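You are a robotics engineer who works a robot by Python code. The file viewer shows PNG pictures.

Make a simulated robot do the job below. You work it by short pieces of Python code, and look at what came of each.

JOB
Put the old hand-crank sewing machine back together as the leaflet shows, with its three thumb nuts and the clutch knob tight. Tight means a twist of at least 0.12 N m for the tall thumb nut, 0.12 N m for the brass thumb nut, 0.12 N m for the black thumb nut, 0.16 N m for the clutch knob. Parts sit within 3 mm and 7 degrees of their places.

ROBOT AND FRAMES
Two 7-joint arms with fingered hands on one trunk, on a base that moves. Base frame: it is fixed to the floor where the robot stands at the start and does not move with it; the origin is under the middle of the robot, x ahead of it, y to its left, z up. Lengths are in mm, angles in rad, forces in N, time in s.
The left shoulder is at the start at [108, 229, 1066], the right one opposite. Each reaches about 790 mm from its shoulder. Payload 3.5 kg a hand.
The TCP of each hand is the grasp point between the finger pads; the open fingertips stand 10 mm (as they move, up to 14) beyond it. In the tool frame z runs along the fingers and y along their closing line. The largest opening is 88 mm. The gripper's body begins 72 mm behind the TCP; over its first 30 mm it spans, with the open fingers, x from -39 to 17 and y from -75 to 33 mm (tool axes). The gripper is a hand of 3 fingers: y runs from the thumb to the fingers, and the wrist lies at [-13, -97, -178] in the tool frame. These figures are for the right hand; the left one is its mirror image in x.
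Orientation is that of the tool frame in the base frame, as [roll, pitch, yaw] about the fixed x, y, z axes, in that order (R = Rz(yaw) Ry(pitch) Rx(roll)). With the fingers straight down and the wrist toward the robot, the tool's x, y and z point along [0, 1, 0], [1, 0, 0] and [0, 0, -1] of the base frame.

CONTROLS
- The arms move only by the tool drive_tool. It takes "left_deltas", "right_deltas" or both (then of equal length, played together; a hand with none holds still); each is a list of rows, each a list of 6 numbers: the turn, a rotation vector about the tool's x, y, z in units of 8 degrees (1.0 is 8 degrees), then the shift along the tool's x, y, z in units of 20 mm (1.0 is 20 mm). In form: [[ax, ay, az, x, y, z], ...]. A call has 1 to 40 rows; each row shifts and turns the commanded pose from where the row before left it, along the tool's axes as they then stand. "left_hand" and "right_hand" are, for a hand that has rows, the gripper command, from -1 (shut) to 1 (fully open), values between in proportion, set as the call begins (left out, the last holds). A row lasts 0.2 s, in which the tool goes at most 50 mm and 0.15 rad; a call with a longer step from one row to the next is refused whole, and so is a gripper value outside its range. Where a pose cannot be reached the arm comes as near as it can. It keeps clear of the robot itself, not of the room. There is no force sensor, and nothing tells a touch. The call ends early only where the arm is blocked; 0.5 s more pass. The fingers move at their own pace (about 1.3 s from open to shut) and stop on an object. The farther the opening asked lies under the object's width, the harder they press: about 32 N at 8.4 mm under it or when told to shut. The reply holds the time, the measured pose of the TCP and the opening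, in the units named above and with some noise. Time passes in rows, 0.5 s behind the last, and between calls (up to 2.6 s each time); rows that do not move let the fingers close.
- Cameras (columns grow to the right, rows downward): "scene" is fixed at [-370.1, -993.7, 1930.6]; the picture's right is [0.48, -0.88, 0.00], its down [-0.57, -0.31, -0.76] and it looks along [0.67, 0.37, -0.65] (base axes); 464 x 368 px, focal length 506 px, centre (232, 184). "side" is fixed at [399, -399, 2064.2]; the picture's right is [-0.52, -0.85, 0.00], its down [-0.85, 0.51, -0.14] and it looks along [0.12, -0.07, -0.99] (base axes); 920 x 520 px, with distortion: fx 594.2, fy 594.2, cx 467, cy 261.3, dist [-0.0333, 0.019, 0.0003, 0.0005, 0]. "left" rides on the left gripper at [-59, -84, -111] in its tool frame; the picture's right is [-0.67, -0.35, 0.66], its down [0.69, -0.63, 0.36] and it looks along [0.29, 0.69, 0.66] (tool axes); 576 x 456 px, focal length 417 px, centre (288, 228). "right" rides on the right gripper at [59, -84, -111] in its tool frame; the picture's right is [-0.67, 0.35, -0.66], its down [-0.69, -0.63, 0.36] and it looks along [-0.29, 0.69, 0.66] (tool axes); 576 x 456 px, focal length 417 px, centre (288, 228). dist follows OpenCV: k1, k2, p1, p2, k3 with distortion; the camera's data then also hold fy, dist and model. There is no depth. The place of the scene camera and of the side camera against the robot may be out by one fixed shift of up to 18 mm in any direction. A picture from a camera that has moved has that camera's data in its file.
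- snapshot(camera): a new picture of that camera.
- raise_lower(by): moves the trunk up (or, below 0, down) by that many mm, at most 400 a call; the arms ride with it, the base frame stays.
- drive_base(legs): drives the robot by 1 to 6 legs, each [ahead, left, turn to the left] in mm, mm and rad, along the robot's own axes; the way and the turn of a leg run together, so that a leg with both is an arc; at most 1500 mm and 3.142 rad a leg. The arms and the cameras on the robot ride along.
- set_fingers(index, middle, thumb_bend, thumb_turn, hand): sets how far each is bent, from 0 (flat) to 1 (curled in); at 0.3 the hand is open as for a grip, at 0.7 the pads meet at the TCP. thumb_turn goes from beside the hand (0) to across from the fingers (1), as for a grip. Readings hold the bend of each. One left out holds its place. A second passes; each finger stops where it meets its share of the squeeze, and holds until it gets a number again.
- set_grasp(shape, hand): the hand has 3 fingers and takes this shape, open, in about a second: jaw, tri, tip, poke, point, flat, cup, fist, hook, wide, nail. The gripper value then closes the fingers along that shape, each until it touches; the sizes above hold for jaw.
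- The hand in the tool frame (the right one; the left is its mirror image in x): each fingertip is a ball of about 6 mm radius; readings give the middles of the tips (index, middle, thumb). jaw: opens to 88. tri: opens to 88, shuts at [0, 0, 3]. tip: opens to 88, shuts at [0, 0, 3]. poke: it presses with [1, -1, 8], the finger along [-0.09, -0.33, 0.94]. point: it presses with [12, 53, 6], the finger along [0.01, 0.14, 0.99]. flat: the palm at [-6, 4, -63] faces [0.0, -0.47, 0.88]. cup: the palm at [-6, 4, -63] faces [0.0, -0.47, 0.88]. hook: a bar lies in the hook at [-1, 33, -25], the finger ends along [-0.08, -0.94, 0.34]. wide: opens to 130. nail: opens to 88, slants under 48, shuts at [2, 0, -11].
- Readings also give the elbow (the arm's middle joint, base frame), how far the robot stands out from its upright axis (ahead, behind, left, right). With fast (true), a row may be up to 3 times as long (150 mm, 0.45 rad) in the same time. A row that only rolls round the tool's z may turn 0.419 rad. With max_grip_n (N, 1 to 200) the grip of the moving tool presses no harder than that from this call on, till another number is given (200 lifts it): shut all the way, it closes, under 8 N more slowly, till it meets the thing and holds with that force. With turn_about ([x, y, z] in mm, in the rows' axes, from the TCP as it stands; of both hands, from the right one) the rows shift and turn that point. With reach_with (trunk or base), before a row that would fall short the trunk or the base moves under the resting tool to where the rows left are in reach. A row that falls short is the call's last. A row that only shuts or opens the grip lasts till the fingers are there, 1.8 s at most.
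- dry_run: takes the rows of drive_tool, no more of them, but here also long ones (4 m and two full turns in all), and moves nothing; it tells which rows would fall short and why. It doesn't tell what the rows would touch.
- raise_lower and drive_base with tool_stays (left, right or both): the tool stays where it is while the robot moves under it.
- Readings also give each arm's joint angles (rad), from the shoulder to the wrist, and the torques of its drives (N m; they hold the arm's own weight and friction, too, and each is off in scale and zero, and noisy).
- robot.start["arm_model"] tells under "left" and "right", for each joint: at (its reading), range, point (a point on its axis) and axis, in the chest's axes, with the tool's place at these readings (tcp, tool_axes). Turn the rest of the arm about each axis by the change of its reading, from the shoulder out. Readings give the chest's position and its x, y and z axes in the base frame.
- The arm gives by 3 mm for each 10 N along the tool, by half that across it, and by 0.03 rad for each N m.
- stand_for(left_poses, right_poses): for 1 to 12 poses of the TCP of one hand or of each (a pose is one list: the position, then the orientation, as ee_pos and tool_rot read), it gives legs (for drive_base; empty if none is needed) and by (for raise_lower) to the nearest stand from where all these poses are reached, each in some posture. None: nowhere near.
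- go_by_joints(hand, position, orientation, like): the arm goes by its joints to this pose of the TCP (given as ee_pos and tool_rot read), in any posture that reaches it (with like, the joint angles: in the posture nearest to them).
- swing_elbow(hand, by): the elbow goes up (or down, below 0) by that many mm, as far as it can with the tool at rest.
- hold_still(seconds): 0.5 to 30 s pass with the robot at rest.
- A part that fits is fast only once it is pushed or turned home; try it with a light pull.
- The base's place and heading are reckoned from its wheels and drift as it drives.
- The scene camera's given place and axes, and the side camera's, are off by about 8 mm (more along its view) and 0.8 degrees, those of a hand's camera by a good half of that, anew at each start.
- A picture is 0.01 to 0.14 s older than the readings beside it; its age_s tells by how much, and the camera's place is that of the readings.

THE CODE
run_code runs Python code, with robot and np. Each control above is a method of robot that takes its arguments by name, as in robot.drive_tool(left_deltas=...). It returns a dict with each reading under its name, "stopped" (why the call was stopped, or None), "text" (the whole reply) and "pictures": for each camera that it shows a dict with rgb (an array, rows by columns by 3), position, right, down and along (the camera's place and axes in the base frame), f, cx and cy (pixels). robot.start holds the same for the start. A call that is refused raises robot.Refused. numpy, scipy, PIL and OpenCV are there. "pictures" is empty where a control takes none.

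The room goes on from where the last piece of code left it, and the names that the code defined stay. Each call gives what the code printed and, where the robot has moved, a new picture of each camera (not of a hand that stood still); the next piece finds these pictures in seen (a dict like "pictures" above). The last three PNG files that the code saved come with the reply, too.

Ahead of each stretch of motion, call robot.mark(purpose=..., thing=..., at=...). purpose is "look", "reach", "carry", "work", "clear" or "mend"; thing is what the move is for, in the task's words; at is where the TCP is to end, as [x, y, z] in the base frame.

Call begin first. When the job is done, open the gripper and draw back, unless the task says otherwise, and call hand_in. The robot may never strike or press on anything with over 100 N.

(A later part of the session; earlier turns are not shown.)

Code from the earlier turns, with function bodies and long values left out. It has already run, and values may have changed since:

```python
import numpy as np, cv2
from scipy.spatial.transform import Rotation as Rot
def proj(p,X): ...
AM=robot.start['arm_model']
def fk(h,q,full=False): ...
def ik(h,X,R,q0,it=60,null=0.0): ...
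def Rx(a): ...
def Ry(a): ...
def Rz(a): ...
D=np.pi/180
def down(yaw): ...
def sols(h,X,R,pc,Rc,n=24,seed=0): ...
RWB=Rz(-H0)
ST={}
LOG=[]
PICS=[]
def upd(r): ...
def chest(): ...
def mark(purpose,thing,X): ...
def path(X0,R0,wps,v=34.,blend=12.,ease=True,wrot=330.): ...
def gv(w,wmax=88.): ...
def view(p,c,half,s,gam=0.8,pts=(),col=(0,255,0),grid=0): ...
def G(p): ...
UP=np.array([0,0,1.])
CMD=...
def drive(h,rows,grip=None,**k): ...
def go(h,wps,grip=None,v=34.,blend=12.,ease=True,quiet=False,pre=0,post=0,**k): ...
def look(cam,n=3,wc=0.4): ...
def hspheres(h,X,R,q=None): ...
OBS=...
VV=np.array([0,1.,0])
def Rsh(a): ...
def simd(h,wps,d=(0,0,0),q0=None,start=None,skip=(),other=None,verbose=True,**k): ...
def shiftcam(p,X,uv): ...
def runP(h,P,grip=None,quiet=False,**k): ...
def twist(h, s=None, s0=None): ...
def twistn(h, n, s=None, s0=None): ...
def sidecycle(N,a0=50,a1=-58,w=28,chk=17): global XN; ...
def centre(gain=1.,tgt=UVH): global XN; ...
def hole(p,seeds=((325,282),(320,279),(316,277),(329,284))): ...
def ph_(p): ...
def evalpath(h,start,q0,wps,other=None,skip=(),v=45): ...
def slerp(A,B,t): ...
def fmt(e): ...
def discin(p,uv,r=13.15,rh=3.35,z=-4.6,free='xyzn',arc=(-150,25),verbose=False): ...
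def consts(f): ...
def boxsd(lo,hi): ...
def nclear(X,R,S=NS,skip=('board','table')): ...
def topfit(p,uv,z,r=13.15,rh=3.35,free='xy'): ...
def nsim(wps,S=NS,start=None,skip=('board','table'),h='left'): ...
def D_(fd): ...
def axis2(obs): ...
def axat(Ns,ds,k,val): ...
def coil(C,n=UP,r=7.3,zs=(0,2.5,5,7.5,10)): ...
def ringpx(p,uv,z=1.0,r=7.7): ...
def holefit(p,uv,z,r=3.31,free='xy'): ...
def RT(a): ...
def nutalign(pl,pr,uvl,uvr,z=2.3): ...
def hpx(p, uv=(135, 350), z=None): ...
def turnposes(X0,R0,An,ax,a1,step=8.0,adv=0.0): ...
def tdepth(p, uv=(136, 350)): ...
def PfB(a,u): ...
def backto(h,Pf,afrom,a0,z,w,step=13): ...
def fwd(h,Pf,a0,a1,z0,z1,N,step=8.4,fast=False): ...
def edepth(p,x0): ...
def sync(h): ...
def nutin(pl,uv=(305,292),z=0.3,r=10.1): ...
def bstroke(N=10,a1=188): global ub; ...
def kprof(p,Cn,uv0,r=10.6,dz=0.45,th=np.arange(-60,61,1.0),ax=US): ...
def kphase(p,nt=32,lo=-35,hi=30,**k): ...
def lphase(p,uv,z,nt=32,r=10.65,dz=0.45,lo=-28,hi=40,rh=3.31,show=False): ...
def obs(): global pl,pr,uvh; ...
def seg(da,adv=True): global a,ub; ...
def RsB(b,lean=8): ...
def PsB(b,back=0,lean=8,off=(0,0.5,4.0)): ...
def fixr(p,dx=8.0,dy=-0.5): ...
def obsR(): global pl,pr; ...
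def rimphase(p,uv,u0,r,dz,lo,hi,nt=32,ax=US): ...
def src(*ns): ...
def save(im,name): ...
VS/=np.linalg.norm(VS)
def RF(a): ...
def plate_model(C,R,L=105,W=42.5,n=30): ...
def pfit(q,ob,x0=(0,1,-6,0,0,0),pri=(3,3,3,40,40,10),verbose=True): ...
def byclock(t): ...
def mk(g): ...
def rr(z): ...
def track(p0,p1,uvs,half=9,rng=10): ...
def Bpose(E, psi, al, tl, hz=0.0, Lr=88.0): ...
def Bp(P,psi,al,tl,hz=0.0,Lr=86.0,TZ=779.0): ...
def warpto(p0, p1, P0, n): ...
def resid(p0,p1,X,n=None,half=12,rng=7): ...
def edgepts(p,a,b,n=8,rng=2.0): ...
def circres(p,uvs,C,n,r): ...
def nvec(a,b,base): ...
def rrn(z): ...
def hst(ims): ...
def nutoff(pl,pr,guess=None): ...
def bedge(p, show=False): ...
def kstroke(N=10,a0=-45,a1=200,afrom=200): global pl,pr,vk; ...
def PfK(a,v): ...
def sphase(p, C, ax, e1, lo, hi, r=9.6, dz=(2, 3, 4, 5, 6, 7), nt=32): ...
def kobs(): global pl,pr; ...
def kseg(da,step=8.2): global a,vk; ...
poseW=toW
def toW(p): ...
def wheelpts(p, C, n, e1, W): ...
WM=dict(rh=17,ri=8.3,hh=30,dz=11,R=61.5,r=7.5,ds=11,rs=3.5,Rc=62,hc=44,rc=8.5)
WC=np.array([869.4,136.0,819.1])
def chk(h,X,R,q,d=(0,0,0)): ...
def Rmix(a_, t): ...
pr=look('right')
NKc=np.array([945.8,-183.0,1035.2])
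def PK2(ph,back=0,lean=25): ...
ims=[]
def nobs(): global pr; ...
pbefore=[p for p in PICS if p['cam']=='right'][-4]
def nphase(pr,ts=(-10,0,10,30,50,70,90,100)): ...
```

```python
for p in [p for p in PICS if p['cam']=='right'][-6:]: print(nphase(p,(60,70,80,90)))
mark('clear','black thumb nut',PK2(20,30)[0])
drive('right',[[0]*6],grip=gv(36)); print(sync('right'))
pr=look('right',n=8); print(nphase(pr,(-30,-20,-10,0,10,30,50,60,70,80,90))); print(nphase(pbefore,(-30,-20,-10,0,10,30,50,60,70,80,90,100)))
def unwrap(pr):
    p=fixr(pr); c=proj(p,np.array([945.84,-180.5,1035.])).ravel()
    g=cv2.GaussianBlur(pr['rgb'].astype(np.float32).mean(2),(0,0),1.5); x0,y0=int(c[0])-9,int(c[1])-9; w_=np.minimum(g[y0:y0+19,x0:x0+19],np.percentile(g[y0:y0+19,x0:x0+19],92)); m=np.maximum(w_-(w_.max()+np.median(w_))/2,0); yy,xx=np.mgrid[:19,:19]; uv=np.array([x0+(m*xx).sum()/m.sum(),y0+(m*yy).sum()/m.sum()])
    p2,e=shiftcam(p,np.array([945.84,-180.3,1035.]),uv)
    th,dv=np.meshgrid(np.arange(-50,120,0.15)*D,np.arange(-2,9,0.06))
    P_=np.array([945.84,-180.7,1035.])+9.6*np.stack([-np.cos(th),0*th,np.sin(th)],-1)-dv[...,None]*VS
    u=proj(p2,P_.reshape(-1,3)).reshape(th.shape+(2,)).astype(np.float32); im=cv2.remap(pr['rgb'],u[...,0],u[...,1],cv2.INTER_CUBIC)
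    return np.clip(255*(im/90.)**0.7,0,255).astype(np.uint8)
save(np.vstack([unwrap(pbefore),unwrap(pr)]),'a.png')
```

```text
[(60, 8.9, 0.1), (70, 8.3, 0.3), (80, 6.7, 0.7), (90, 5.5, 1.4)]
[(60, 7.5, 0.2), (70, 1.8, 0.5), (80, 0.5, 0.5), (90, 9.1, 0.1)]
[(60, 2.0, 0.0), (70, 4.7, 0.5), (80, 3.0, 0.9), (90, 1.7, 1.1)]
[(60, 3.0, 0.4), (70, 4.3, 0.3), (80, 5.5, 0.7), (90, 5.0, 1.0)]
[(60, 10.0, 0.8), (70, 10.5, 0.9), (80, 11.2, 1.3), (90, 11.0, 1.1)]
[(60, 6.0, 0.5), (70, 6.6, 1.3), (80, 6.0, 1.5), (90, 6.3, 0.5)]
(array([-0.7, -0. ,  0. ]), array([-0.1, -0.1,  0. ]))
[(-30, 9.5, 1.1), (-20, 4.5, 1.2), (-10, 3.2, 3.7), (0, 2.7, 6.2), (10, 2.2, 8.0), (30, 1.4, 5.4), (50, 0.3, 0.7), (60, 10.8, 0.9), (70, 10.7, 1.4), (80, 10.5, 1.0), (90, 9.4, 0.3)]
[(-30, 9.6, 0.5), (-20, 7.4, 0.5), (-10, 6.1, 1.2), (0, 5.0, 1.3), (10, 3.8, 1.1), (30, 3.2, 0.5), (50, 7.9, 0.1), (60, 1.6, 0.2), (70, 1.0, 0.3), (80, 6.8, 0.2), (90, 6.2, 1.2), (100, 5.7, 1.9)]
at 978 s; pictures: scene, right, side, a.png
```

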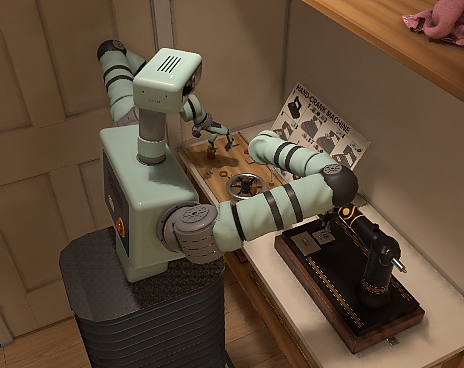

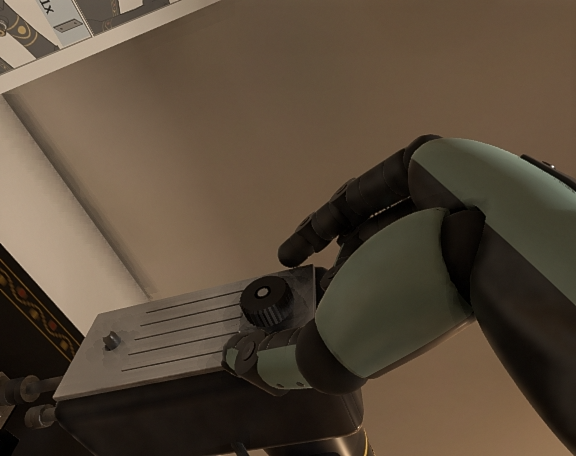

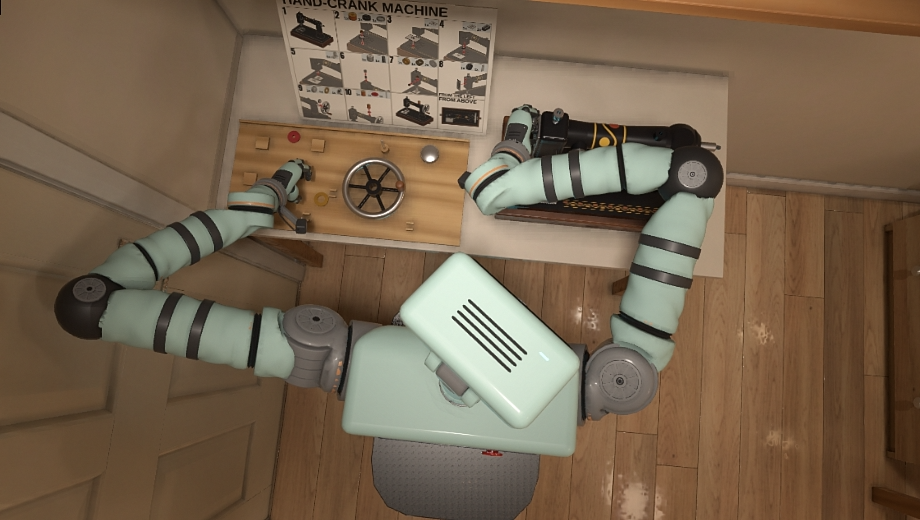

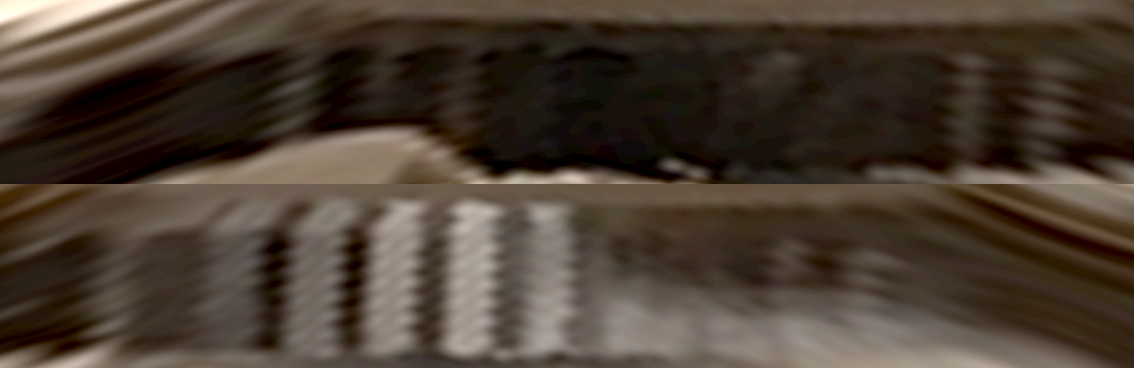

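```python
for s in LOG[-9:]: print(s['clock'],s['right_width'],s['right_joint torques'],s['right_joint angles'][4:])
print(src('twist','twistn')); 
try: print(twist('right',LOG[-2],LOG[-1]))
except Exception as e: print(e)
X,R,P_,A_=fk('right',np.array(ST['right_joint angles']),True); Rc=RWB@np.array(ST['chest axes']).T; print('axis·(-v)',(A_@Rc.T)@(-VS))
rs=[p for p in PICS if p['cam']=='right'][-8:]
save(np.vstack([unwrap(p) for p in rs]),'a.png')
```

```text
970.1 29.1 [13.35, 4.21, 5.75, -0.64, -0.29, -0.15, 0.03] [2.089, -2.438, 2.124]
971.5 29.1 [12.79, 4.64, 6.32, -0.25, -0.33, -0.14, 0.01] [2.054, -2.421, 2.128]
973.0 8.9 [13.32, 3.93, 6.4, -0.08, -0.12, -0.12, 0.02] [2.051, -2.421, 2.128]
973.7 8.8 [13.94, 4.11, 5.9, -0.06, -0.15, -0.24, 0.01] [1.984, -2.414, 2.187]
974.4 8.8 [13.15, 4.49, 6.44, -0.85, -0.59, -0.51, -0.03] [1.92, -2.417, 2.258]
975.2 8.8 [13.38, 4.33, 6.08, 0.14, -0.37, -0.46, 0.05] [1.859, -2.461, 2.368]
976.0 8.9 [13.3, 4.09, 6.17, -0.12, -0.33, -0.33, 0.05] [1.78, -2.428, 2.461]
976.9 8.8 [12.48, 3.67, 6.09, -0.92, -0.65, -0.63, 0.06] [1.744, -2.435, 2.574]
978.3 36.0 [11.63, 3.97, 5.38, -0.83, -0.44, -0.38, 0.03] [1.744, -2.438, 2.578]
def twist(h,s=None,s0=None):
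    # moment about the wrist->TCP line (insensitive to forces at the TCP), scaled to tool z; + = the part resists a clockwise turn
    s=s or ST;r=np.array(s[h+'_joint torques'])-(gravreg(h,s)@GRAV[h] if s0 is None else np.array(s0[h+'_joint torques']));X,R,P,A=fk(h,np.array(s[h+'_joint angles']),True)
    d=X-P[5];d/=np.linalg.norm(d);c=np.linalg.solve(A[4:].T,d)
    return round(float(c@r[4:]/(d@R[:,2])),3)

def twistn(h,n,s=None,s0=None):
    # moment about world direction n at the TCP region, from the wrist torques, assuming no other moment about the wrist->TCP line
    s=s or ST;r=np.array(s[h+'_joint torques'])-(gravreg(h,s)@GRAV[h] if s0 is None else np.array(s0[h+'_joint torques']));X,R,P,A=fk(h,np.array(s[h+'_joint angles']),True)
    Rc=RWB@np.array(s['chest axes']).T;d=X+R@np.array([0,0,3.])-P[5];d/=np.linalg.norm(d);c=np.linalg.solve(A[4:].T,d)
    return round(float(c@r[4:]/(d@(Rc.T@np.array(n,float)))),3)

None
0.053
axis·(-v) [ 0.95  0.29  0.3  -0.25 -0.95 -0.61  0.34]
at 978 s; pictures: a.png
```

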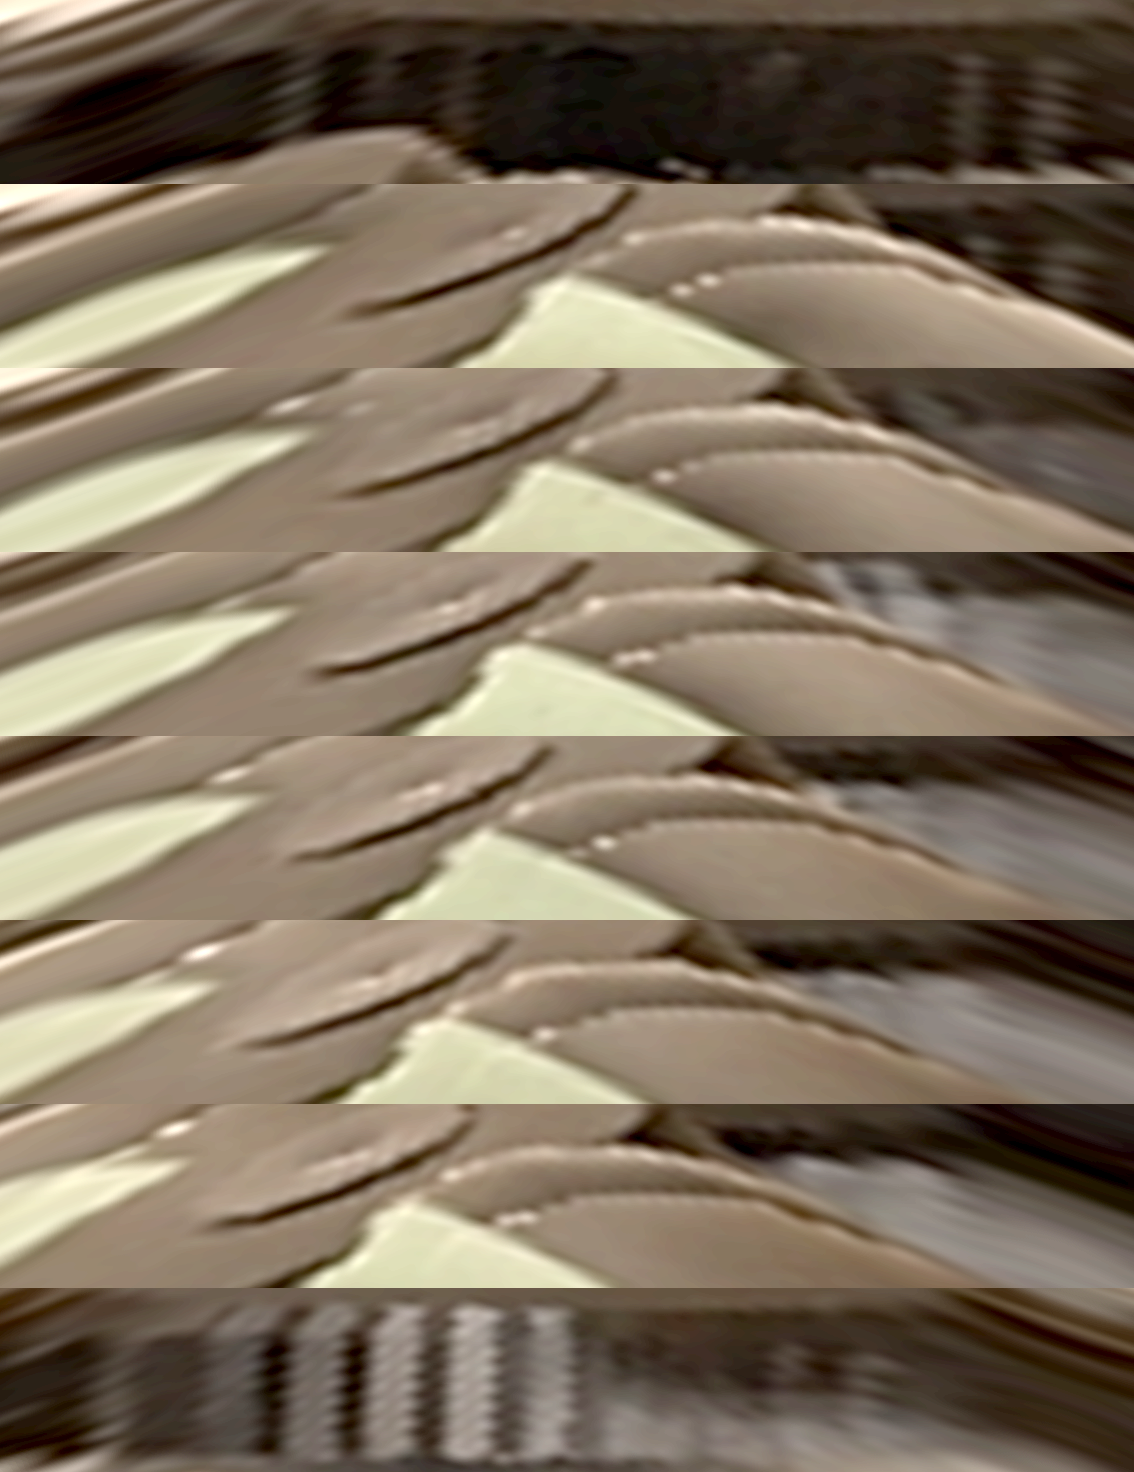

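```python
pref=pr
mark('work','black thumb nut',PK2(20)[0])
runP('right',[PK2(x_) for x_ in (14,8,3)],grip=gv(30),quiet=True)
drive('right',[[0]*6],grip=-1,max_grip_n=32); s0=dict(ST)
runP('right',[PK2(x_) for x_ in (6,9,12,15,18,20)],quiet=True); s1=dict(ST); print(ST['right_width'],ST['right_fingertips'])
mark('clear','black thumb nut',PK2(20,30)[0])
drive('right',[[0]*6],grip=gv(36)); print(sync('right'))
pr=look('right',n=8)
for s in (s0,s1,ST): print(s['right_joint torques'])
print(twistn('right',-VS,s1,ST))
for p in (pref,pr): print(nphase(p,(-10,0,10,20,30)))
save(np.vstack([unwrap(pref),unwrap(pr)]),'a.png')
```

```text
12.3 [[0.1, 10.7, 1.2], [-7.7, -3.0, -43.5], [-5.1, -5.2, 0.1]]
(array([-0.3,  0.2,  0.6]), array([0., 0., 0.]))
[11.26, 3.7, 4.84, -1.01, -0.13, 0.07, 0.04]
[6.81, 4.59, 1.1, -1.27, 0.79, 0.84, 0.06]
[12.55, 4.26, 5.38, -0.63, -0.37, -0.43, 0.1]
-0.27
[(-10, 3.2, 3.7), (0, 2.7, 6.2), (10, 2.2, 8.0), (20, 1.9, 7.7), (30, 1.4, 5.4)]
[(-10, 3.8, 3.7), (0, 3.0, 6.1), (10, 2.4, 7.9), (20, 2.1, 8.1), (30, 1.5, 6.6)]
at 984 s; pictures: scene, side, a.png
```

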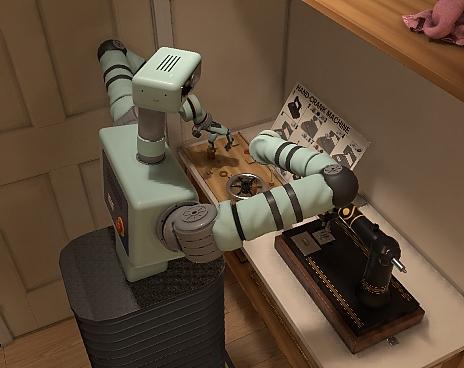

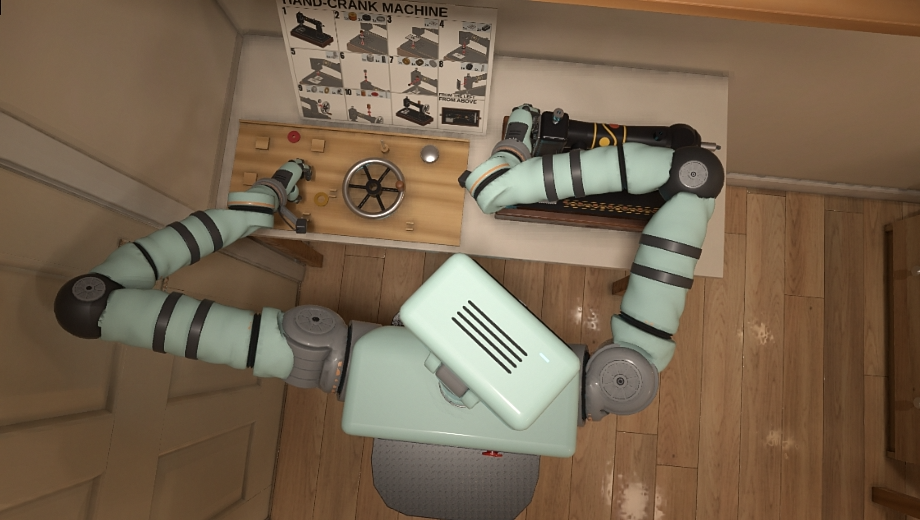

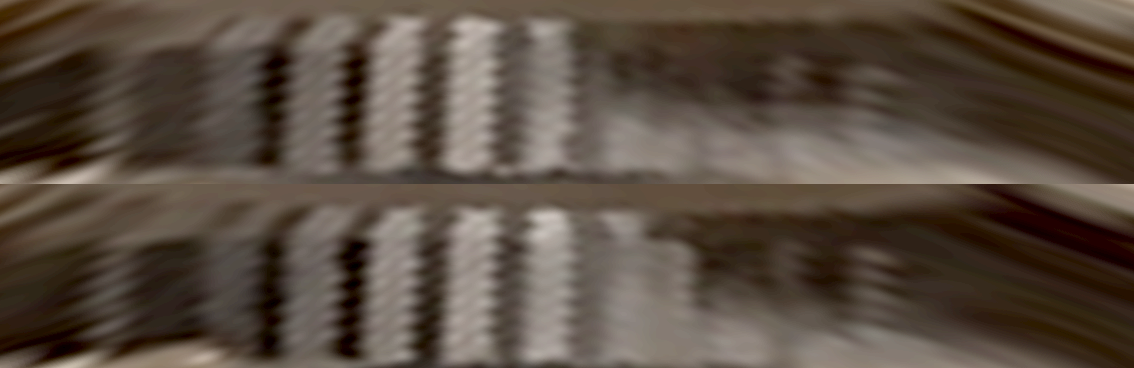

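```python
print(s0['right_width'],s0['right_fingertips']); 
for s in LOG[-5:]: X,R=poseW(s,'right'); print(s['clock'],X.round(1),s['right_width'],s['right_fingertips'][0],s['right_fingertips'][2])
save(hst([view(p,(270,295),40,8,0.5) for p in (pref,pr)]),'a.png')
```

```text
16.6 [[0.0, 13.2, 2.4], [-7.2, -2.4, -40.7], [-0.1, -10.9, 2.4]]
978.3 [ 942.9 -181.4 1038.4] 36.0 [0.5, 24.1, 2.3] [-0.6, -25.3, 1.2]
979.4 [ 943.9 -180.3 1039. ] 32.0 [1.1, 21.1, 3.3] [-0.1, -22.5, 2.0]
980.9 [ 944.6 -181.4 1039.5] 16.6 [0.0, 13.2, 2.4] [-0.1, -10.9, 2.4]
982.4 [ 942.9 -177.9 1043.9] 12.3 [0.1, 10.7, 1.2] [-5.1, -5.2, 0.1]
983.7 [ 943.6 -181.6 1038.3] 34.8 [0.6, 24.7, 2.7] [0.0, -25.2, 2.9]
at 984 s; pictures: a.png
```

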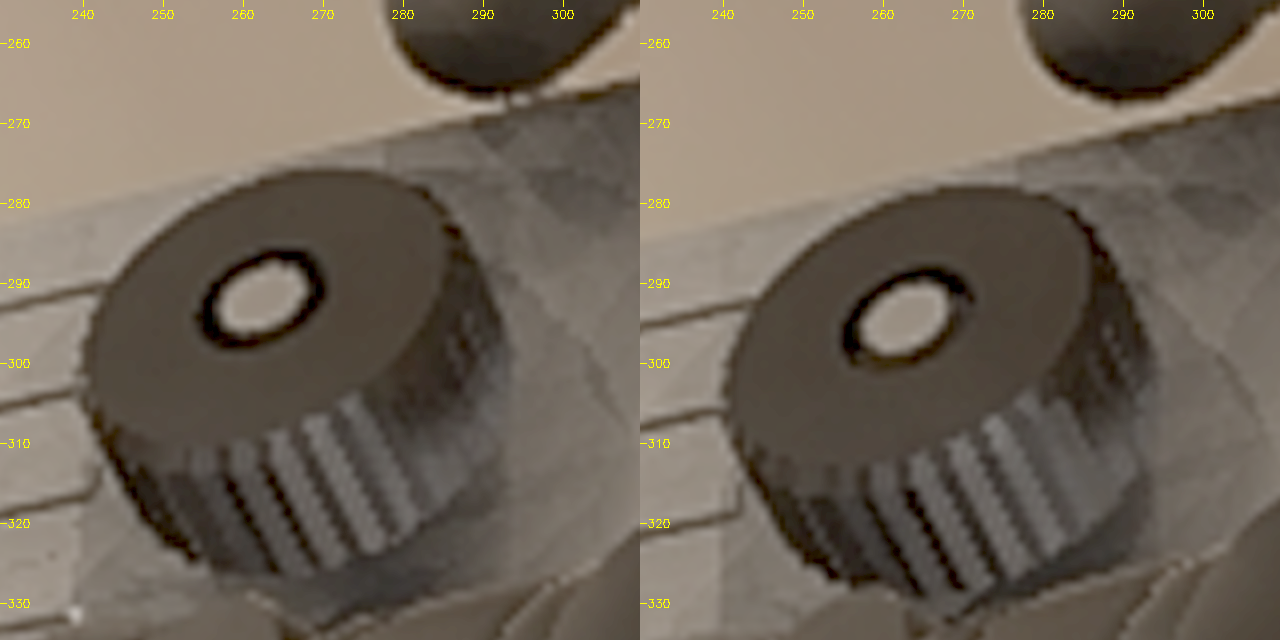

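```python
RW=down(60); OFW=np.array([-0.5,-26,0.])
XW=WC-RW@OFW; XW[2]=805
X0,R0=CMD['right']
wr=[(X0+np.array([-8,22,12]),R0),((895,-20,990),slerp(R0,RW,0.55)),(XW+[0,-10,80],RW)]
SLft=hspheres('left',*CMD['left'])
P,Q=simd('right',wr,v=42,other=SLft,skip=('fplate',))
P2,Q2=simd('right',[(XW,RW)],start=P[-1],q0=Q[-1],other=SLft,skip=('board','table','wheel'))
SH=np.array([941,-524,1033.])
def RSh(a_): return Rz(-0.5*D)@Rsh(a_)
for a_ in (30,):
  for via in ([(XW+[0,0,70],RW),((820,-50,960),RW),((770,-330,1000),slerp(RW,RSh(a_),0.45)),((850,-590,1040),RSh(a_)),(SH+[13,-90,22],RSh(a_)),(SH+[13,10,22],RSh(a_))],):
    P3,Q3=simd('right',via,start=P2[-1],q0=Q2[-1],v=45,skip=('board','table','wheel','crank')); print(Q3[::3].round(2))
```

```text
right rows 13 err 0.1 dq 0.2 m 0.37 min|q6| 1.2 q [ 1.45 -0.03 -1.19  1.22  1.23 -1.2   0.83] elb [ 788. -223. 1063.] 
    clear [(8.1, 'fpin', 0, 0), (36.0, 'tstud', 19, 9)] other 70
right rows 5 err 0.1 dq 0.07 m 0.26 min|q6| 1.0 q [ 1.34 -0.14 -1.28  1.01  1.1  -1.    0.7 ] elb [ 763. -204. 1028.] 
    clear [(23.6, 'crank', 9, 4)] other 70
right rows 27 err 75.7 dq 0.69 m 0.03 min|q6| 0.49 q [ 1.07  0.82  1.11  0.06  2.83 -2.83  0.25] elb [ 730. -531. 1070.] 
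    clear [(29.4, 'tstud', 19, 3), (-9.0, 'shaft', 3, 26)] 
[[ 1.36 -0.12 -1.26  1.04  1.12 -1.03  0.72]
 [ 1.4   0.13 -1.19  1.5   1.24 -1.3   0.95]
 [ 1.36  0.51 -1.13  2.04  1.37 -1.46  1.13]
 [ 1.04  1.02 -0.88  2.42  1.4  -1.16  0.89]
 [ 0.23  1.58 -0.3   2.42  2.33 -0.49 -0.47]
 [-0.14  1.01  0.35  2.01  2.83 -1.36 -0.48]
 [ 0.22  0.55  0.71  1.52  2.83 -1.95  0.05]
 [ 0.86  0.66  1.43  0.69  2.83 -2.83  0.7 ]
 [ 1.03  0.87  1.15  0.08  2.83 -2.83  0.3 ]]
at 984 s; pictures: none, as the robot has not moved
```

```python
pc,Rc=chest()
def psh(a_,back=0): 
    R=RSh(a_); return (SH+VS*(12-back)-R@OFW,R)
s_=sols('right',*psh(30),pc,Rc); print(type(s_),len(s_)); print(s_[:2])
def allsol(h,X,R,d=(0,0,0),n=40,seed=0):
    pc,Rc=chest(); pc=pc+np.array(d,float); lo,hi=np.array(AM[h]['range']).T; rg=np.random.default_rng(seed); out=[]
    for i in range(n):
        q0=lo+(hi-lo)*rg.random(7); q0[:4]=[rg.uniform(0.3,2),rg.uniform(0.2,1.6),rg.uniform(-1.8,0),rg.uniform(.8,2.2)]
        q,e=ik(h,Rc.T@(np.array(X,float)-pc),Rc.T@R,q0,120)
        if e<1: out.append((round(float(np.minimum(q-lo,hi-q).min()),2),q.round(2),(Rc@fk(h,q,True)[2][3]+pc).round()))
    out.sort(key=lambda t:-t[0]); res=[]
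    for o in out:
        if all(np.abs(o[1]-r[1]).max()>0.9 for r in res): res.append(o)
    return res
for d in ((0,0,0),(0,-150,0),(0,-300,0)):
    for a_ in (-90,-30,30,90,150,210):
        print(d,a_); 
        for o in allsol('right',*psh(a_),d,n=24)[:3]: print('    ',o)
```

```text
<class 'list'> 10
[(np.float64(0.7182300562796933), array([ 0.85,  1.17, -0.97,  0.75, -0.17,  2.14,  1.11]), array([ 670.61, -578.26, 1068.88]), array([ 914.5 , -689.54,  965.52])), (np.float64(0.7171135005620817), array([ 0.83,  1.16, -0.94,  0.75, -0.19,  2.13,  1.13]), array([ 669.77, -577.94, 1066.42]), array([ 914.54, -689.55,  965.51]))]
(0, 0, 0) -90
(0, 0, 0) -30
(0, 0, 0) 30
     (0.72, array([ 0.79,  1.14, -0.81,  0.75, -0.27,  2.1 ,  1.18]), array([ 667., -577., 1058.]))
     (0.72, array([ 0.8 ,  1.14, -0.82,  0.75, -1.97, -2.1 , -0.53]), array([ 667., -577., 1059.]))
     (0.71, array([ 0.69,  0.77,  0.32,  0.74, -1.29,  2.13,  1.57]), array([ 677., -529.,  988.]))
(0, 0, 0) 90
     (0.84, array([ 1.03,  1.52, -1.45,  1.19,  0.18,  1.4 ,  2.16]), array([ 628., -613., 1158.]))
     (0.57, array([ 0.89,  1.51, -1.23,  1.19, -2.29, -1.36, -0.14]), array([ 620., -616., 1144.]))
     (0.31, array([ 0.72,  0.5 ,  0.95,  1.18, -2.48,  2.25,  2.69]), array([ 690., -475.,  950.]))
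(0, 0, 0) 150
     (0.42, array([ 0.57,  1.19, -0.11,  1.13, -1.57,  1.84, -2.58]), array([ 622., -601., 1061.]))
     (0.23, array([ 0.56,  1.09,  0.07,  1.13,  2.63, -1.97,  1.84]), array([ 629., -589., 1039.]))
     (0.18, array([ 1.1 ,  1.54, -1.32,  1.16, -0.64,  1.49, -2.83]), array([ 631., -611., 1174.]))
(0, 0, 0) 210
     (0.17, array([ 1.63,  1.16, -2.39,  0.65, -1.94, -2.62,  2.41]), array([ 735., -541., 1189.]))
     (0.15, array([ 1.33,  1.25, -1.52,  0.65, -1.57,  2.71, -2.73]), array([ 712., -564., 1155.]))
     (0.06, array([ 1.65,  1.14, -2.51,  0.64, -0.9 ,  2.64, -2.94]), array([ 739., -537., 1191.]))
(0, -150, 0) -90
(0, -150, 0) -30
     (0.47, array([ 0.78,  0.81, -0.35,  1.  , -0.99,  2.39,  0.21]), array([ 700., -669., 1001.]))
     (0.47, array([ 0.82,  0.89, -0.54,  1.  , -2.19, -2.39, -1.22]), array([ 701., -681., 1019.]))
     (0.31, array([ 1.1 ,  1.08, -1.28,  1.01, -0.55,  2.56, -0.33]), array([ 720., -696., 1088.]))
(0, -150, 0) 30
     (1.13, array([ 0.53,  1.  , -0.41,  1.38, -0.24,  1.35,  1.43]), array([ 631., -718., 1001.]))
     (1.09, array([ 1.09,  1.3 , -1.48,  1.4 ,  0.37,  1.69,  0.83]), array([ 678., -736., 1122.]))
     (0.99, array([ 0.97,  1.29, -1.28,  1.4 , -1.87, -1.61, -1.27]), array([ 668., -739., 1105.]))
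(0, -150, 0) 90
     (0.81, array([ 0.86,  1.5 , -1.11,  1.71,  0.4 ,  0.76,  2.19]), array([ 619., -766., 1142.]))
     (0.58, array([ 0.93,  1.51, -1.21,  1.71, -2.28, -0.78, -0.6 ]), array([ 623., -765., 1150.]))
     (0.42, array([ 0.34,  0.88,  0.02,  1.68,  2.45, -0.93,  0.62]), array([ 588., -710.,  963.]))
(0, -150, 0) 150
     (0.86, array([ 0.49,  1.  , -0.04,  1.65, -1.71,  1.53, -2.02]), array([ 621., -727., 1007.]))
     (0.49, array([ 1.42,  1.57, -1.64,  1.69, -0.4 ,  0.87, -2.51]), array([ 640., -753., 1207.]))
     (0.33, array([ 0.57,  1.28, -0.38,  1.66,  2.53, -1.2 ,  1.75]), array([ 615., -758., 1077.]))
(0, -150, 0) 210
     (0.96, array([ 1.16,  1.32, -1.12,  1.35, -1.14,  1.9 , -1.75]), array([ 684., -734., 1147.]))
     (0.05, array([ 1.98,  1.18, -2.52,  1.33, -2.43, -1.76,  2.  ]), array([ 730., -673., 1265.]))
     (0.03, array([ 1.99,  1.17, -2.53,  1.33, -0.37,  1.76, -2.24]), array([ 731., -672., 1266.]))
(0, -300, 0) -90
     (0.79, array([ 1.13,  0.9 , -0.97,  1.27, -0.97,  2.08, -0.78]), array([ 750., -808., 1074.]))
     (0.45, array([ 1.75,  0.92, -2.12,  1.27, -0.34,  2.14, -1.39]), array([ 785., -771., 1205.]))
     (0.06, array([ 1.04,  0.83, -0.76,  1.26, -2.81, -2.14, -2.37]), array([ 745., -800., 1046.]))
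(0, -300, 0) -30
     (1.07, array([ 0.83,  0.71, -0.58,  1.28, -0.64,  1.8 ,  0.36]), array([ 716., -789.,  987.]))
     (0.87, array([ 1.31,  0.96, -1.55,  1.3 , -0.06,  1.99, -0.24]), array([ 759., -809., 1109.]))
     (0.43, array([ 0.94,  0.84, -0.87,  1.29, -2.43, -1.8 , -1.83]), array([ 727., -807., 1025.]))
(0, -300, 0) 30
     (0.89, array([ 0.6 ,  0.78, -0.51,  1.62, -0.17,  0.9 ,  1.44]), array([ 659., -820.,  962.]))
     (0.74, array([ 1.41,  1.1 , -1.82,  1.64, -1.5 , -1.51, -1.77]), array([ 743., -834., 1145.]))
     (0.53, array([ 0.78,  0.98, -0.87,  1.63, -2.33, -1.  , -1.55]), array([ 682., -849., 1021.]))
(0, -300, 0) 90
     (0.59, array([ 0.54,  0.92, -0.45,  1.92,  1.97, -0.33,  0.81]), array([ 636., -853.,  982.]))
     (0.58, array([ 0.89,  1.23, -1.03,  1.94,  1.03,  0.25,  1.7 ]), array([ 669., -885., 1088.]))
     (0.58, array([ 0.86,  1.21, -0.97,  1.94, -2.09, -0.21, -1.24]), array([ 666., -884., 1080.]))
(0, -300, 0) 150
     (0.62, array([ 0.64,  0.8 , -0.25,  1.89, -2.  ,  1.35, -1.56]), array([ 667., -826.,  975.]))
     (0.61, array([ 0.78,  1.08, -0.59,  1.9 ,  2.01, -0.95,  2.18]), array([ 673., -870., 1051.]))
     (0.59, array([ 1.72,  1.32, -1.89,  1.92, -0.14,  0.35, -2.31]), array([ 708., -857., 1230.]))
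(0, -300, 0) 210
     (0.94, array([ 0.93,  0.91, -0.56,  1.58, -1.56,  1.8 , -1.16]), array([ 719., -828., 1043.]))
     (0.42, array([ 1.91,  1.11, -2.15,  1.59, -0.29,  1.27, -1.75]), array([ 751., -804., 1255.]))
     (0.21, array([ 0.81,  0.57, -0.12,  1.57,  2.65, -2.32, -2.74]), array([ 719., -763.,  970.]))
at 984 s; pictures: none, as the robot has not moved
```

```python
th=np.arange(0,360,20)*D
WS=np.r_[np.c_[OFW[0]+61.5*np.cos(th),OFW[1]+61.5*np.sin(th),0*th-3,0*th+9],[[OFW[0],OFW[1],8,18]],[[OFW[0]-31,OFW[1]-53.7,z_,9] for z_ in(-20,-35,-50)]]
def wclear(P,skip=('wheel','crank')):
    best={}
    for i,(X,R) in enumerate(P):
        Pp=X+WS[:,:3]@R.T
        for k,f in OBS.items():
            if k in skip: continue
            c=float((f(Pp)-WS[:,3]).min())
            if k not in best or c<best[k][0]: best[k]=(round(c),k,i)
    return sorted(best.values())[:5], 'min u',round(min((X+WS[:,:3]@R.T)[:,0].min() for X,R in P))
def fkW(h,q,d=(0,0,0)):
    pc,Rc=chest(); X,R=fk(h,np.array(q,float))[:2]; return Rc@X+pc+np.array(d,float),Rc@R
qp=chk('right',XW+[0,0,80],RW,Q2[-1])[0]
for nm,qe in (('A',[0.79,1.14,-0.81,0.75,-0.27,2.1,1.18]),('B',[0.8,1.14,-0.82,0.75,-1.97,-2.1,-0.53])):
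    qe=chk('right',*psh(30,70),qe)[0]; print(nm,qp.round(2),qe.round(2))
    for t in np.linspace(0,1,9):
        q=qp+(qe-qp)*t; q[3]+=0.9*np.sin(np.pi*t); X,R=fkW('right',q); print('   ',round(t,2),X.round(),'z',R[:,2].round(2),'y',R[:,1].round(2))
```

```text
A [ 1.45 -0.07 -1.18  1.17  1.23 -1.19  0.81] [ 1.01  0.97 -0.16  0.06 -1.38  2.71  1.02]
    0.0 [882. 159. 885.] z [-0.  0. -1.] y [0.5  0.87 0.  ]
    0.12 [ 902.  197. 1005.] z [ 0.08  0.54 -0.84] y [0.45 0.73 0.52]
    0.25 [ 909.  171. 1140.] z [ 0.12  0.89 -0.45] y [0.28 0.4  0.87]
    0.38 [ 909.   94. 1235.] z [ 0.07  0.99 -0.09] y [0.04 0.08 1.  ]
    0.5 [ 924.   -1. 1262.] z [-0.01  1.    0.07] y [-0.2  -0.07  0.98]
    0.62 [ 968. -108. 1233.] z [-0.04  1.    0.01] y [-0.32 -0.02  0.95]
    0.75 [1015. -249. 1172.] z [-0.01  0.99 -0.13] y [-0.23  0.13  0.96]
    0.88 [1013. -420. 1111.] z [ 0.01  0.98 -0.18] y [0.1  0.18 0.98]
    1.0 [ 946. -580. 1078.] z [0.08 1.   0.02] y [ 0.51 -0.06  0.86]
B [ 1.45 -0.07 -1.18  1.17  1.23 -1.19  0.81] [ 1.    0.93 -0.74  0.06 -1.72 -2.7   0.14]
    0.0 [882. 159. 885.] z [-0.  0. -1.] y [0.5  0.87 0.  ]
    0.12 [958.  97. 926.] z [ 0.45 -0.14 -0.88] y [0.44 0.89 0.08]
    0.25 [1031.   13.  998.] z [ 0.76 -0.35 -0.55] y [0.49 0.86 0.14]
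    0.38 [1078. -106. 1079.] z [ 0.75 -0.65 -0.11] y [0.66 0.72 0.19]
    0.5 [1080. -243. 1149.] z [ 0.35 -0.89  0.31] y [0.86 0.43 0.28]
    0.62 [1037. -357. 1191.] z [-0.28 -0.73  0.63] y [0.9  0.02 0.43]
    0.75 [ 989. -420. 1194.] z [-0.68 -0.06  0.74] y [ 0.72 -0.28  0.64]
    0.88 [ 973. -466. 1142.] z [-0.48  0.71  0.51] y [ 0.5  -0.25  0.83]
    1.0 [ 952. -558. 1045.] z [ 0.04  1.   -0.  ] y [ 0.56 -0.02  0.83]
at 984 s; pictures: none, as the robot has not moved
```

```python
def best(h,X,R,d,seeds):
    pc,Rc=chest(); pc=pc+np.array(d,float); lo,hi=np.array(AM[h]['range']).T; b=(-1,None)
    for q0 in seeds:
        q,e=ik(h,Rc.T@(np.array(X,float)-pc),Rc.T@R,np.array(q0,float),150); m=float(np.minimum(q-lo,hi-q).min()) if e<1 else -e/100
        if b[1] is None or m>b[0]: b=(round(m,2),q)
    return b
sA=[[0.79,1.14,-0.81,0.75,-0.27,2.1,1.18],[0.53,1,-0.41,1.38,-0.24,1.35,1.43]]
sD=[[1.05,0.21,-1.29,1.77,0.92,-1.34,1.05],[1.3,-0.16,-1.22,0.99,1.07,-1.02,0.66],[1.2,-0.1,-0.9,1.4,1.07,-1.4,0.66]]
for dz in (0,-60,-120):
    for dv in (0,-60,-90,-120,-150,-180):
        d=(0,dv,dz)
        print(d,'shaft back55',best('right',*psh(30,55),d,sA)[0],'TW1',[best('right',(795,50.5,800.7),down(y_),d,sD)[0] for y_ in (45,60,75,90)],'knob',[best('right',(961,21.5,797),down(y_),d,sD)[0] for y_ in (30,60)])
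print([ (s['clock'],(RWB@np.array(s['chest position'])).round(),np.round((RWB@np.array(s['chest axes']).T)[:,0],2)) for s in LOG[:400:25]])
```

```text
(0, 0, 0) shaft back55 -0.12 TW1 [0.57, 0.63, 0.66, 0.68] knob [0.57, 0.64]
(0, -60, 0) shaft back55 0.75 TW1 [0.38, 0.44, 0.47, 0.48] knob [0.37, 0.43]
(0, -90, 0) shaft back55 0.94 TW1 [0.28, 0.34, 0.37, 0.38] knob [0.25, 0.31]
(0, -120, 0) shaft back55 1.08 TW1 [0.18, 0.24, 0.26, 0.27] knob [0.1, 0.14]
(0, -150, 0) shaft back55 1.19 TW1 [0.07, 0.13, 0.15, 0.14] knob [np.float64(-0.12), np.float64(-0.11)]
(0, -180, 0) shaft back55 1.2 TW1 [np.float64(-0.28), 0.03, 0.03, np.float64(-0.02)] knob [np.float64(-0.36), np.float64(-0.3)]
(0, 0, -60) shaft back55 0.37 TW1 [0.58, 0.63, 0.68, 0.71] knob [0.62, 0.7]
(0, -60, -60) shaft back55 0.93 TW1 [0.39, 0.46, 0.5, 0.52] knob [0.42, 0.5]
(0, -90, -60) shaft back55 1.08 TW1 [0.3, 0.36, 0.4, 0.42] knob [0.32, 0.38]
(0, -120, -60) shaft back55 1.21 TW1 [0.2, 0.27, 0.3, 0.31] knob [0.19, 0.26]
(0, -150, -60) shaft back55 1.17 TW1 [0.1, 0.16, 0.19, 0.2] knob [0.03, 0.06]
(0, -180, -60) shaft back55 1.08 TW1 [0.03, 0.05, 0.07, 0.06] knob [np.float64(-0.18), np.float64(-0.16)]
(0, 0, -120) shaft back55 0.58 TW1 [0.56, 0.57, 0.62, 0.7] knob [0.64, 0.73]
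(0, -60, -120) shaft back55 1.02 TW1 [0.4, 0.47, 0.51, 0.54] knob [0.46, 0.53]
(0, -90, -120) shaft back55 1.16 TW1 [0.31, 0.38, 0.42, 0.44] knob [0.36, 0.43]
(0, -120, -120) shaft back55 1.21 TW1 [0.22, 0.28, 0.32, 0.34] knob [0.24, 0.31]
(0, -150, -120) shaft back55 1.1 TW1 [0.12, 0.19, 0.22, 0.23] knob [0.11, 0.17]
(0, -180, -120) shaft back55 1.01 TW1 [0.03, 0.08, 0.11, 0.11] knob [np.float64(-0.08), np.float64(-0.07)]
[(0.0, array([  46.,   33., 1041.]), array([ 0.78,  0.56, -0.28])), (48.9, array([ 509.,  -95., 1042.]), array([ 0.96, -0.02, -0.28])), (103.8, array([ 509.,  -97., 1042.]), array([ 0.96, -0.02, -0.28])), (156.1, array([ 467.,  -95., 1153.]), array([ 0.99, -0.02, -0.14])), (208.2, array([ 467.,  -96., 1154.]), array([ 0.99, -0.02, -0.14])), (252.3, array([ 468.,  -95., 1151.]), array([ 0.99, -0.02, -0.14])), (295.2, array([ 468.,  -96., 1150.]), array([ 0.99, -0.02, -0.14])), (355.7, array([ 468.,  -99., 1152.]), array([ 0.99, -0.02, -0.14])), (399.9, array([ 466.,  -98., 1151.]), array([ 0.99, -0.02, -0.14])), (435.9, array([ 468., -100., 1152.]), array([ 0.99, -0.02, -0.14])), (476.4, array([ 467., -100., 1151.]), array([ 0.99, -0.02, -0.14])), (518.0, array([ 467.,  -97., 1152.]), array([ 0.99, -0.02, -0.14])), (565.8, array([ 466.,  -96., 1152.]), array([ 0.99, -0.02, -0.14])), (612.9, array([ 468.,  -96., 1152.]), array([ 0.99, -0.02, -0.14])), (670.7, array([ 466.,  -96., 1152.]), array([ 0.99, -0.02, -0.14])), (736.5, array([ 468.,  -99., 1153.]), array([ 0.99, -0.02, -0.14]))]
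at 984 s; pictures: none, as the robot has not moved
```

```python
pc0,Rc0=chest()
def stand(dv,tz):
    t=-tz/100; return pc0+np.array([42*t,dv,-110*t]),Ry(0.143*t)@Rc0
def bestS(h,X,R,S_,seeds):
    pc,Rc=S_; lo,hi=np.array(AM[h]['range']).T; b=(-1,None)
    for q0 in seeds:
        q,e=ik(h,Rc.T@(np.array(X,float)-pc),Rc.T@R,np.array(q0,float),150); m=float(np.minimum(q-lo,hi-q).min()) if e<1 else -e/100
        if b[1] is None or m>b[0]: b=(round(float(m),2),q)
    return b
def rollrange(S_,q0,a0=60,v_=-545):
    pc,Rc=S_; lo,hi=np.array(AM['right']['range']).T; out=[]
    X=np.array([941,v_,1033.]); q0=bestS('right',X,RSh(a0),S_,[q0])[1]
    for sg in(-1,1):
        q=q0.copy(); a_=a0
        while abs(a_-a0)<330:
            q2,e=ik('right',Rc.T@(X-pc),Rc.T@RSh(a_+sg*8),q,30)
            if e>0.6 or np.minimum(q2-lo,hi-q2).min()<0.08 or np.abs(q2-q).max()>0.45: break
            q=q2; a_+=sg*8
        out.append(a_)
    return out
sL=[[1.25,0.8,-1.56,2.2,0.96,-0.9,0.84],[1.3,0.2,-1.2,1.2,1.2,-1.3,0.7],[1.8,0.1,-1.6,1.2,1.2,-1.3,0.7]]
for dv,tz in ((0,-100),(-90,0),(-110,0),(-130,0),(-110,-50),(-130,-50),(-110,-100),(-140,-100),(-200,0),(-300,0)):
    S_=stand(dv,tz)
    print(dv,tz,'roll',rollrange(S_,sA[0]),'TW1 R',bestS('right',(795,50.5,800.7),down(70),S_,sD)[0],'knob',bestS('right',(961,21.5,797),down(55),S_,sD)[0],'| L TW1',bestS('left',(795,50.5,800),down(-40),S_,sL)[0],
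      'boss',[bestS('left',(942,-402,1150),down(y_),S_,sL)[0] for y_ in(-50,-70,-90)],'felt',bestS('left',(975.6,330,783),down(20),S_,sL)[0])
```

```text
0 -100 roll [-4, 116] TW1 R 0.49 knob 0.77 | L TW1 -0.49 boss [-0.24, -0.29, -0.47] felt 0.5
-90 0 roll [-4, 116] TW1 R 0.36 knob 0.31 | L TW1 0.15 boss [0.62, 0.61, 0.48] felt 1.06
-110 0 roll [-12, 116] TW1 R 0.29 knob 0.21 | L TW1 0.18 boss [0.7, 0.66, 0.5] felt 1.13
-130 0 roll [-12, 116] TW1 R 0.22 knob 0.07 | L TW1 0.2 boss [0.77, 0.74, 0.58] felt 1.15
-110 -50 roll [-28, 108] TW1 R 0.33 knob 0.35 | L TW1 0.03 boss [0.71, 0.67, 0.53] felt 0.93
-130 -50 roll [-36, 108] TW1 R 0.27 knob 0.27 | L TW1 0.04 boss [0.77, 0.66, 0.6] felt 0.95
-110 -100 roll [-44, 116] TW1 R 0.34 knob 0.42 | L TW1 -0.16 boss [0.58, 0.58, 0.52] felt 0.74
-140 -100 roll [-52, 116] TW1 R 0.25 knob 0.32 | L TW1 -0.06 boss [0.68, 0.68, 0.55] felt 0.74
-200 0 roll [-36, 116] TW1 R -0.31 knob -0.43 | L TW1 0.33 boss [0.91, 0.84, 0.63] felt 0.96
-300 0 roll [-276, 124] TW1 R -1.35 knob -1.26 | L TW1 0.39 boss [0.79, 0.72, 0.48] felt -0.34
at 984 s; pictures: none, as the robot has not moved
```

```python
DV=np.array([-2,-110,0.])
pcS,RcS=pc0+DV,Rc0
def evalp(h,P,q0,S_,extra=None,skip=()):
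    pc,Rc=S_; lo,hi=np.array(AM[h]['range']).T; q=np.array(q0,float); Q=[];E=0
    for X,R in P:
        q,e=ik(h,Rc.T@(X-pc),Rc.T@R,q,12); Q.append(q); E=max(E,e)
        if E>5: return None
    Q=np.array(Q); return Q,float(np.minimum(Q-lo,hi-Q).min()),float(np.abs(np.diff(np.r_[[q0],Q],axis=0)).max())
start=(XW+[0,0,75]+DV,RW); qs=chk('right',XW+[0,0,75],RW,Q2[-1])[0]
endp=psh(30,75)
rg=np.random.default_rng(1); res=[]
import time; t0=time.time()
while time.time()-t0<45:
    t1=rg.uniform(0.3,1); t2=rg.uniform(0.8,1)
    w1=(np.array([rg.uniform(760,860),rg.uniform(-200,-60),rg.uniform(940,1100)]),Rot.from_rotvec(rg.normal(0,12,3)*D).as_matrix()@slerp(RW,RSh(30),t1))
    w2=(np.array([rg.uniform(770,850),rg.uniform(-560,-400),rg.uniform(980,1100)]),Rot.from_rotvec(rg.normal(0,12,3)*D).as_matrix()@slerp(RW,RSh(30),t2))
    P=path(*start,[w1,w2,endp],v=45,blend=60)
    c=wclear(P,skip=('wheel','crank','board','rail','knob','pin','stand'))[0][0][0]
    if c<20: continue
    o=evalp('right',P,qs,(pcS,RcS))
    if o is None: continue
    Q,m,dq=o; res.append((m,dq,c,len(P),np.abs(np.diff(Q,axis=0)).sum(),w1,w2,Q))
res.sort(key=lambda r:-(min(r[0],0.3)*3-r[1]*2-r[4]*0.03))
print(len(res))
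for r in res[:6]: print(np.round(r[:5],2),r[5][0].round(),r[5][1][:,2].round(2),r[5][1][:,1].round(2),r[6][0].round(),r[6][1][:,2].round(2),r[6][1][:,1].round(2),r[7][-1].round(2))
print(res[0][7][::2].round(2))
```

```text
110
[ 0.37  0.18 20.   26.   10.31] [778. -71. 969.] [ 0.01  0.98 -0.21] [0.45 0.18 0.88] [ 835. -540.  998.] [-0.17  0.98  0.06] [0.54 0.04 0.84] [ 0.78  1.2  -0.89  0.96 -0.1   1.92  1.16]
[ 0.36  0.19 24.   31.   11.62] [ 761.  -89. 1018.] [-0.07  0.95  0.31] [ 0.43 -0.25  0.86] [ 828. -538.  987.] [ 0.07  0.87 -0.48] [0.23 0.46 0.86] [ 0.79  1.21 -0.93  0.96 -0.08  1.93  1.14]
[ 0.36  0.19 23.   28.   11.66] [ 776.  -90. 1024.] [0.05 0.99 0.14] [ 0.6  -0.14  0.79] [ 827. -554. 1029.] [-0.08  0.99 -0.11] [0.26 0.13 0.96] [ 0.7   1.14 -0.67  0.96 -0.23  1.87  1.26]
[ 0.31  0.22 22.   26.   11.19] [782. -70. 986.] [ 0.04  0.95 -0.32] [0.55 0.25 0.8 ] [ 796. -533. 1008.] [-0.22  0.96 -0.15] [0.4  0.23 0.89] [ 0.76  1.19 -0.84  0.96 -0.13  1.91  1.18]
[ 0.29  0.21 26.   25.   11.43] [774. -67. 990.] [-0.05  0.9  -0.43] [0.36 0.42 0.83] [ 814. -556. 1070.] [0.04 0.99 0.1 ] [ 0.36 -0.11  0.93] [ 0.81  1.22 -0.97  0.96 -0.06  1.95  1.12]
[ 0.37  0.24 26.   25.   12.13] [ 767. -113.  964.] [-0.01  0.89 -0.45] [0.22 0.44 0.87] [ 771. -546. 1001.] [-0.32  0.94  0.12] [0.44 0.04 0.9 ] [ 0.99  1.27 -1.37  0.97  0.11  2.07  0.95]
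[[ 1.42 -0.04 -1.19  1.23  1.19 -1.16  0.83]
 [ 1.27  0.13 -1.16  1.53  0.99 -1.02  0.91]
 [ 1.06  0.26 -1.11  1.77  0.76 -0.81  0.91]
 [ 0.85  0.34 -1.06  1.9   0.58 -0.53  0.83]
 [ 0.67  0.39 -1.02  1.96  0.44 -0.19  0.72]
 [ 0.56  0.46 -1.02  1.98  0.36  0.16  0.64]
 [ 0.54  0.68 -1.    2.04  0.34  0.44  0.67]
 [ 0.53  0.95 -0.99  2.04  0.29  0.75  0.74]
 [ 0.5   1.15 -0.96  1.95  0.19  1.1   0.81]
 [ 0.47  1.28 -0.93  1.79  0.08  1.46  0.87]
 [ 0.46  1.32 -0.9   1.54 -0.05  1.81  0.92]
 [ 0.56  1.29 -0.88  1.28 -0.09  1.94  1.02]
 [ 0.74  1.22 -0.89  1.02 -0.09  1.92  1.14]]
at 984 s; pictures: none, as the robot has not moved
```

```python
X0,R0=CMD['right']
wr=[(X0+np.array([-8,22,12]),R0),((895,-20,985),slerp(R0,RW,0.55)),(XW+[0,-6,75],RW)]
P,Q=simd('right',wr,v=42,other=SLft,skip=('fplate',))
mark('reach','hand wheel',XW)
go('right',wr,v=42)
upd(robot.set_grasp(shape='wide',hand='right')); print(ST['right_width'],ST['right_fingertips'],sync('right'))
pr=look('right'); pl=look('left')
save(hst([view(fixr(pr),(288,228),(288,228),1.6,0.7,pts=wheelpts(fixr(pr),WC,UP,-VV,WM)),view(pl,(288,228),(288,228),1.6,0.7,pts=wheelpts(pl,WC,UP,-VV,WM))]),'a.png')
```

```text
right rows 13 err 0.1 dq 0.2 m 0.36 min|q6| 1.18 q [ 1.45 -0.05 -1.2   1.2   1.23 -1.18  0.82] elb [ 786. -219. 1063.] 
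    clear [(8.2, 'fpin', 0, 0), (35.5, 'tstud', 19, 9)] other 67
right t 986.6 cmd [882.  152.8 880. ] rd [ 0.9  2.3 -0.7] G [ 1.4  1.4 -0.2] rot [-0.3  0.1  0.1] w 35.1 tq [12.06, 1.81, 5.21, 2.13, -0.15, 0.39, 0.07]
     elb [ 785. -218. 1073.] q [ 1.48 -0.04 -1.24  1.19  1.25 -1.15  0.83]
127.5 [[5.0, 69.6, -12.1], [-9.4, 65.9, -8.4], [-0.1, -69.9, -10.7]] (array([0.1, 0.5, 0.3]), array([0., 0., 0.]))
at 988 s; pictures: scene, right, side, a.png
```

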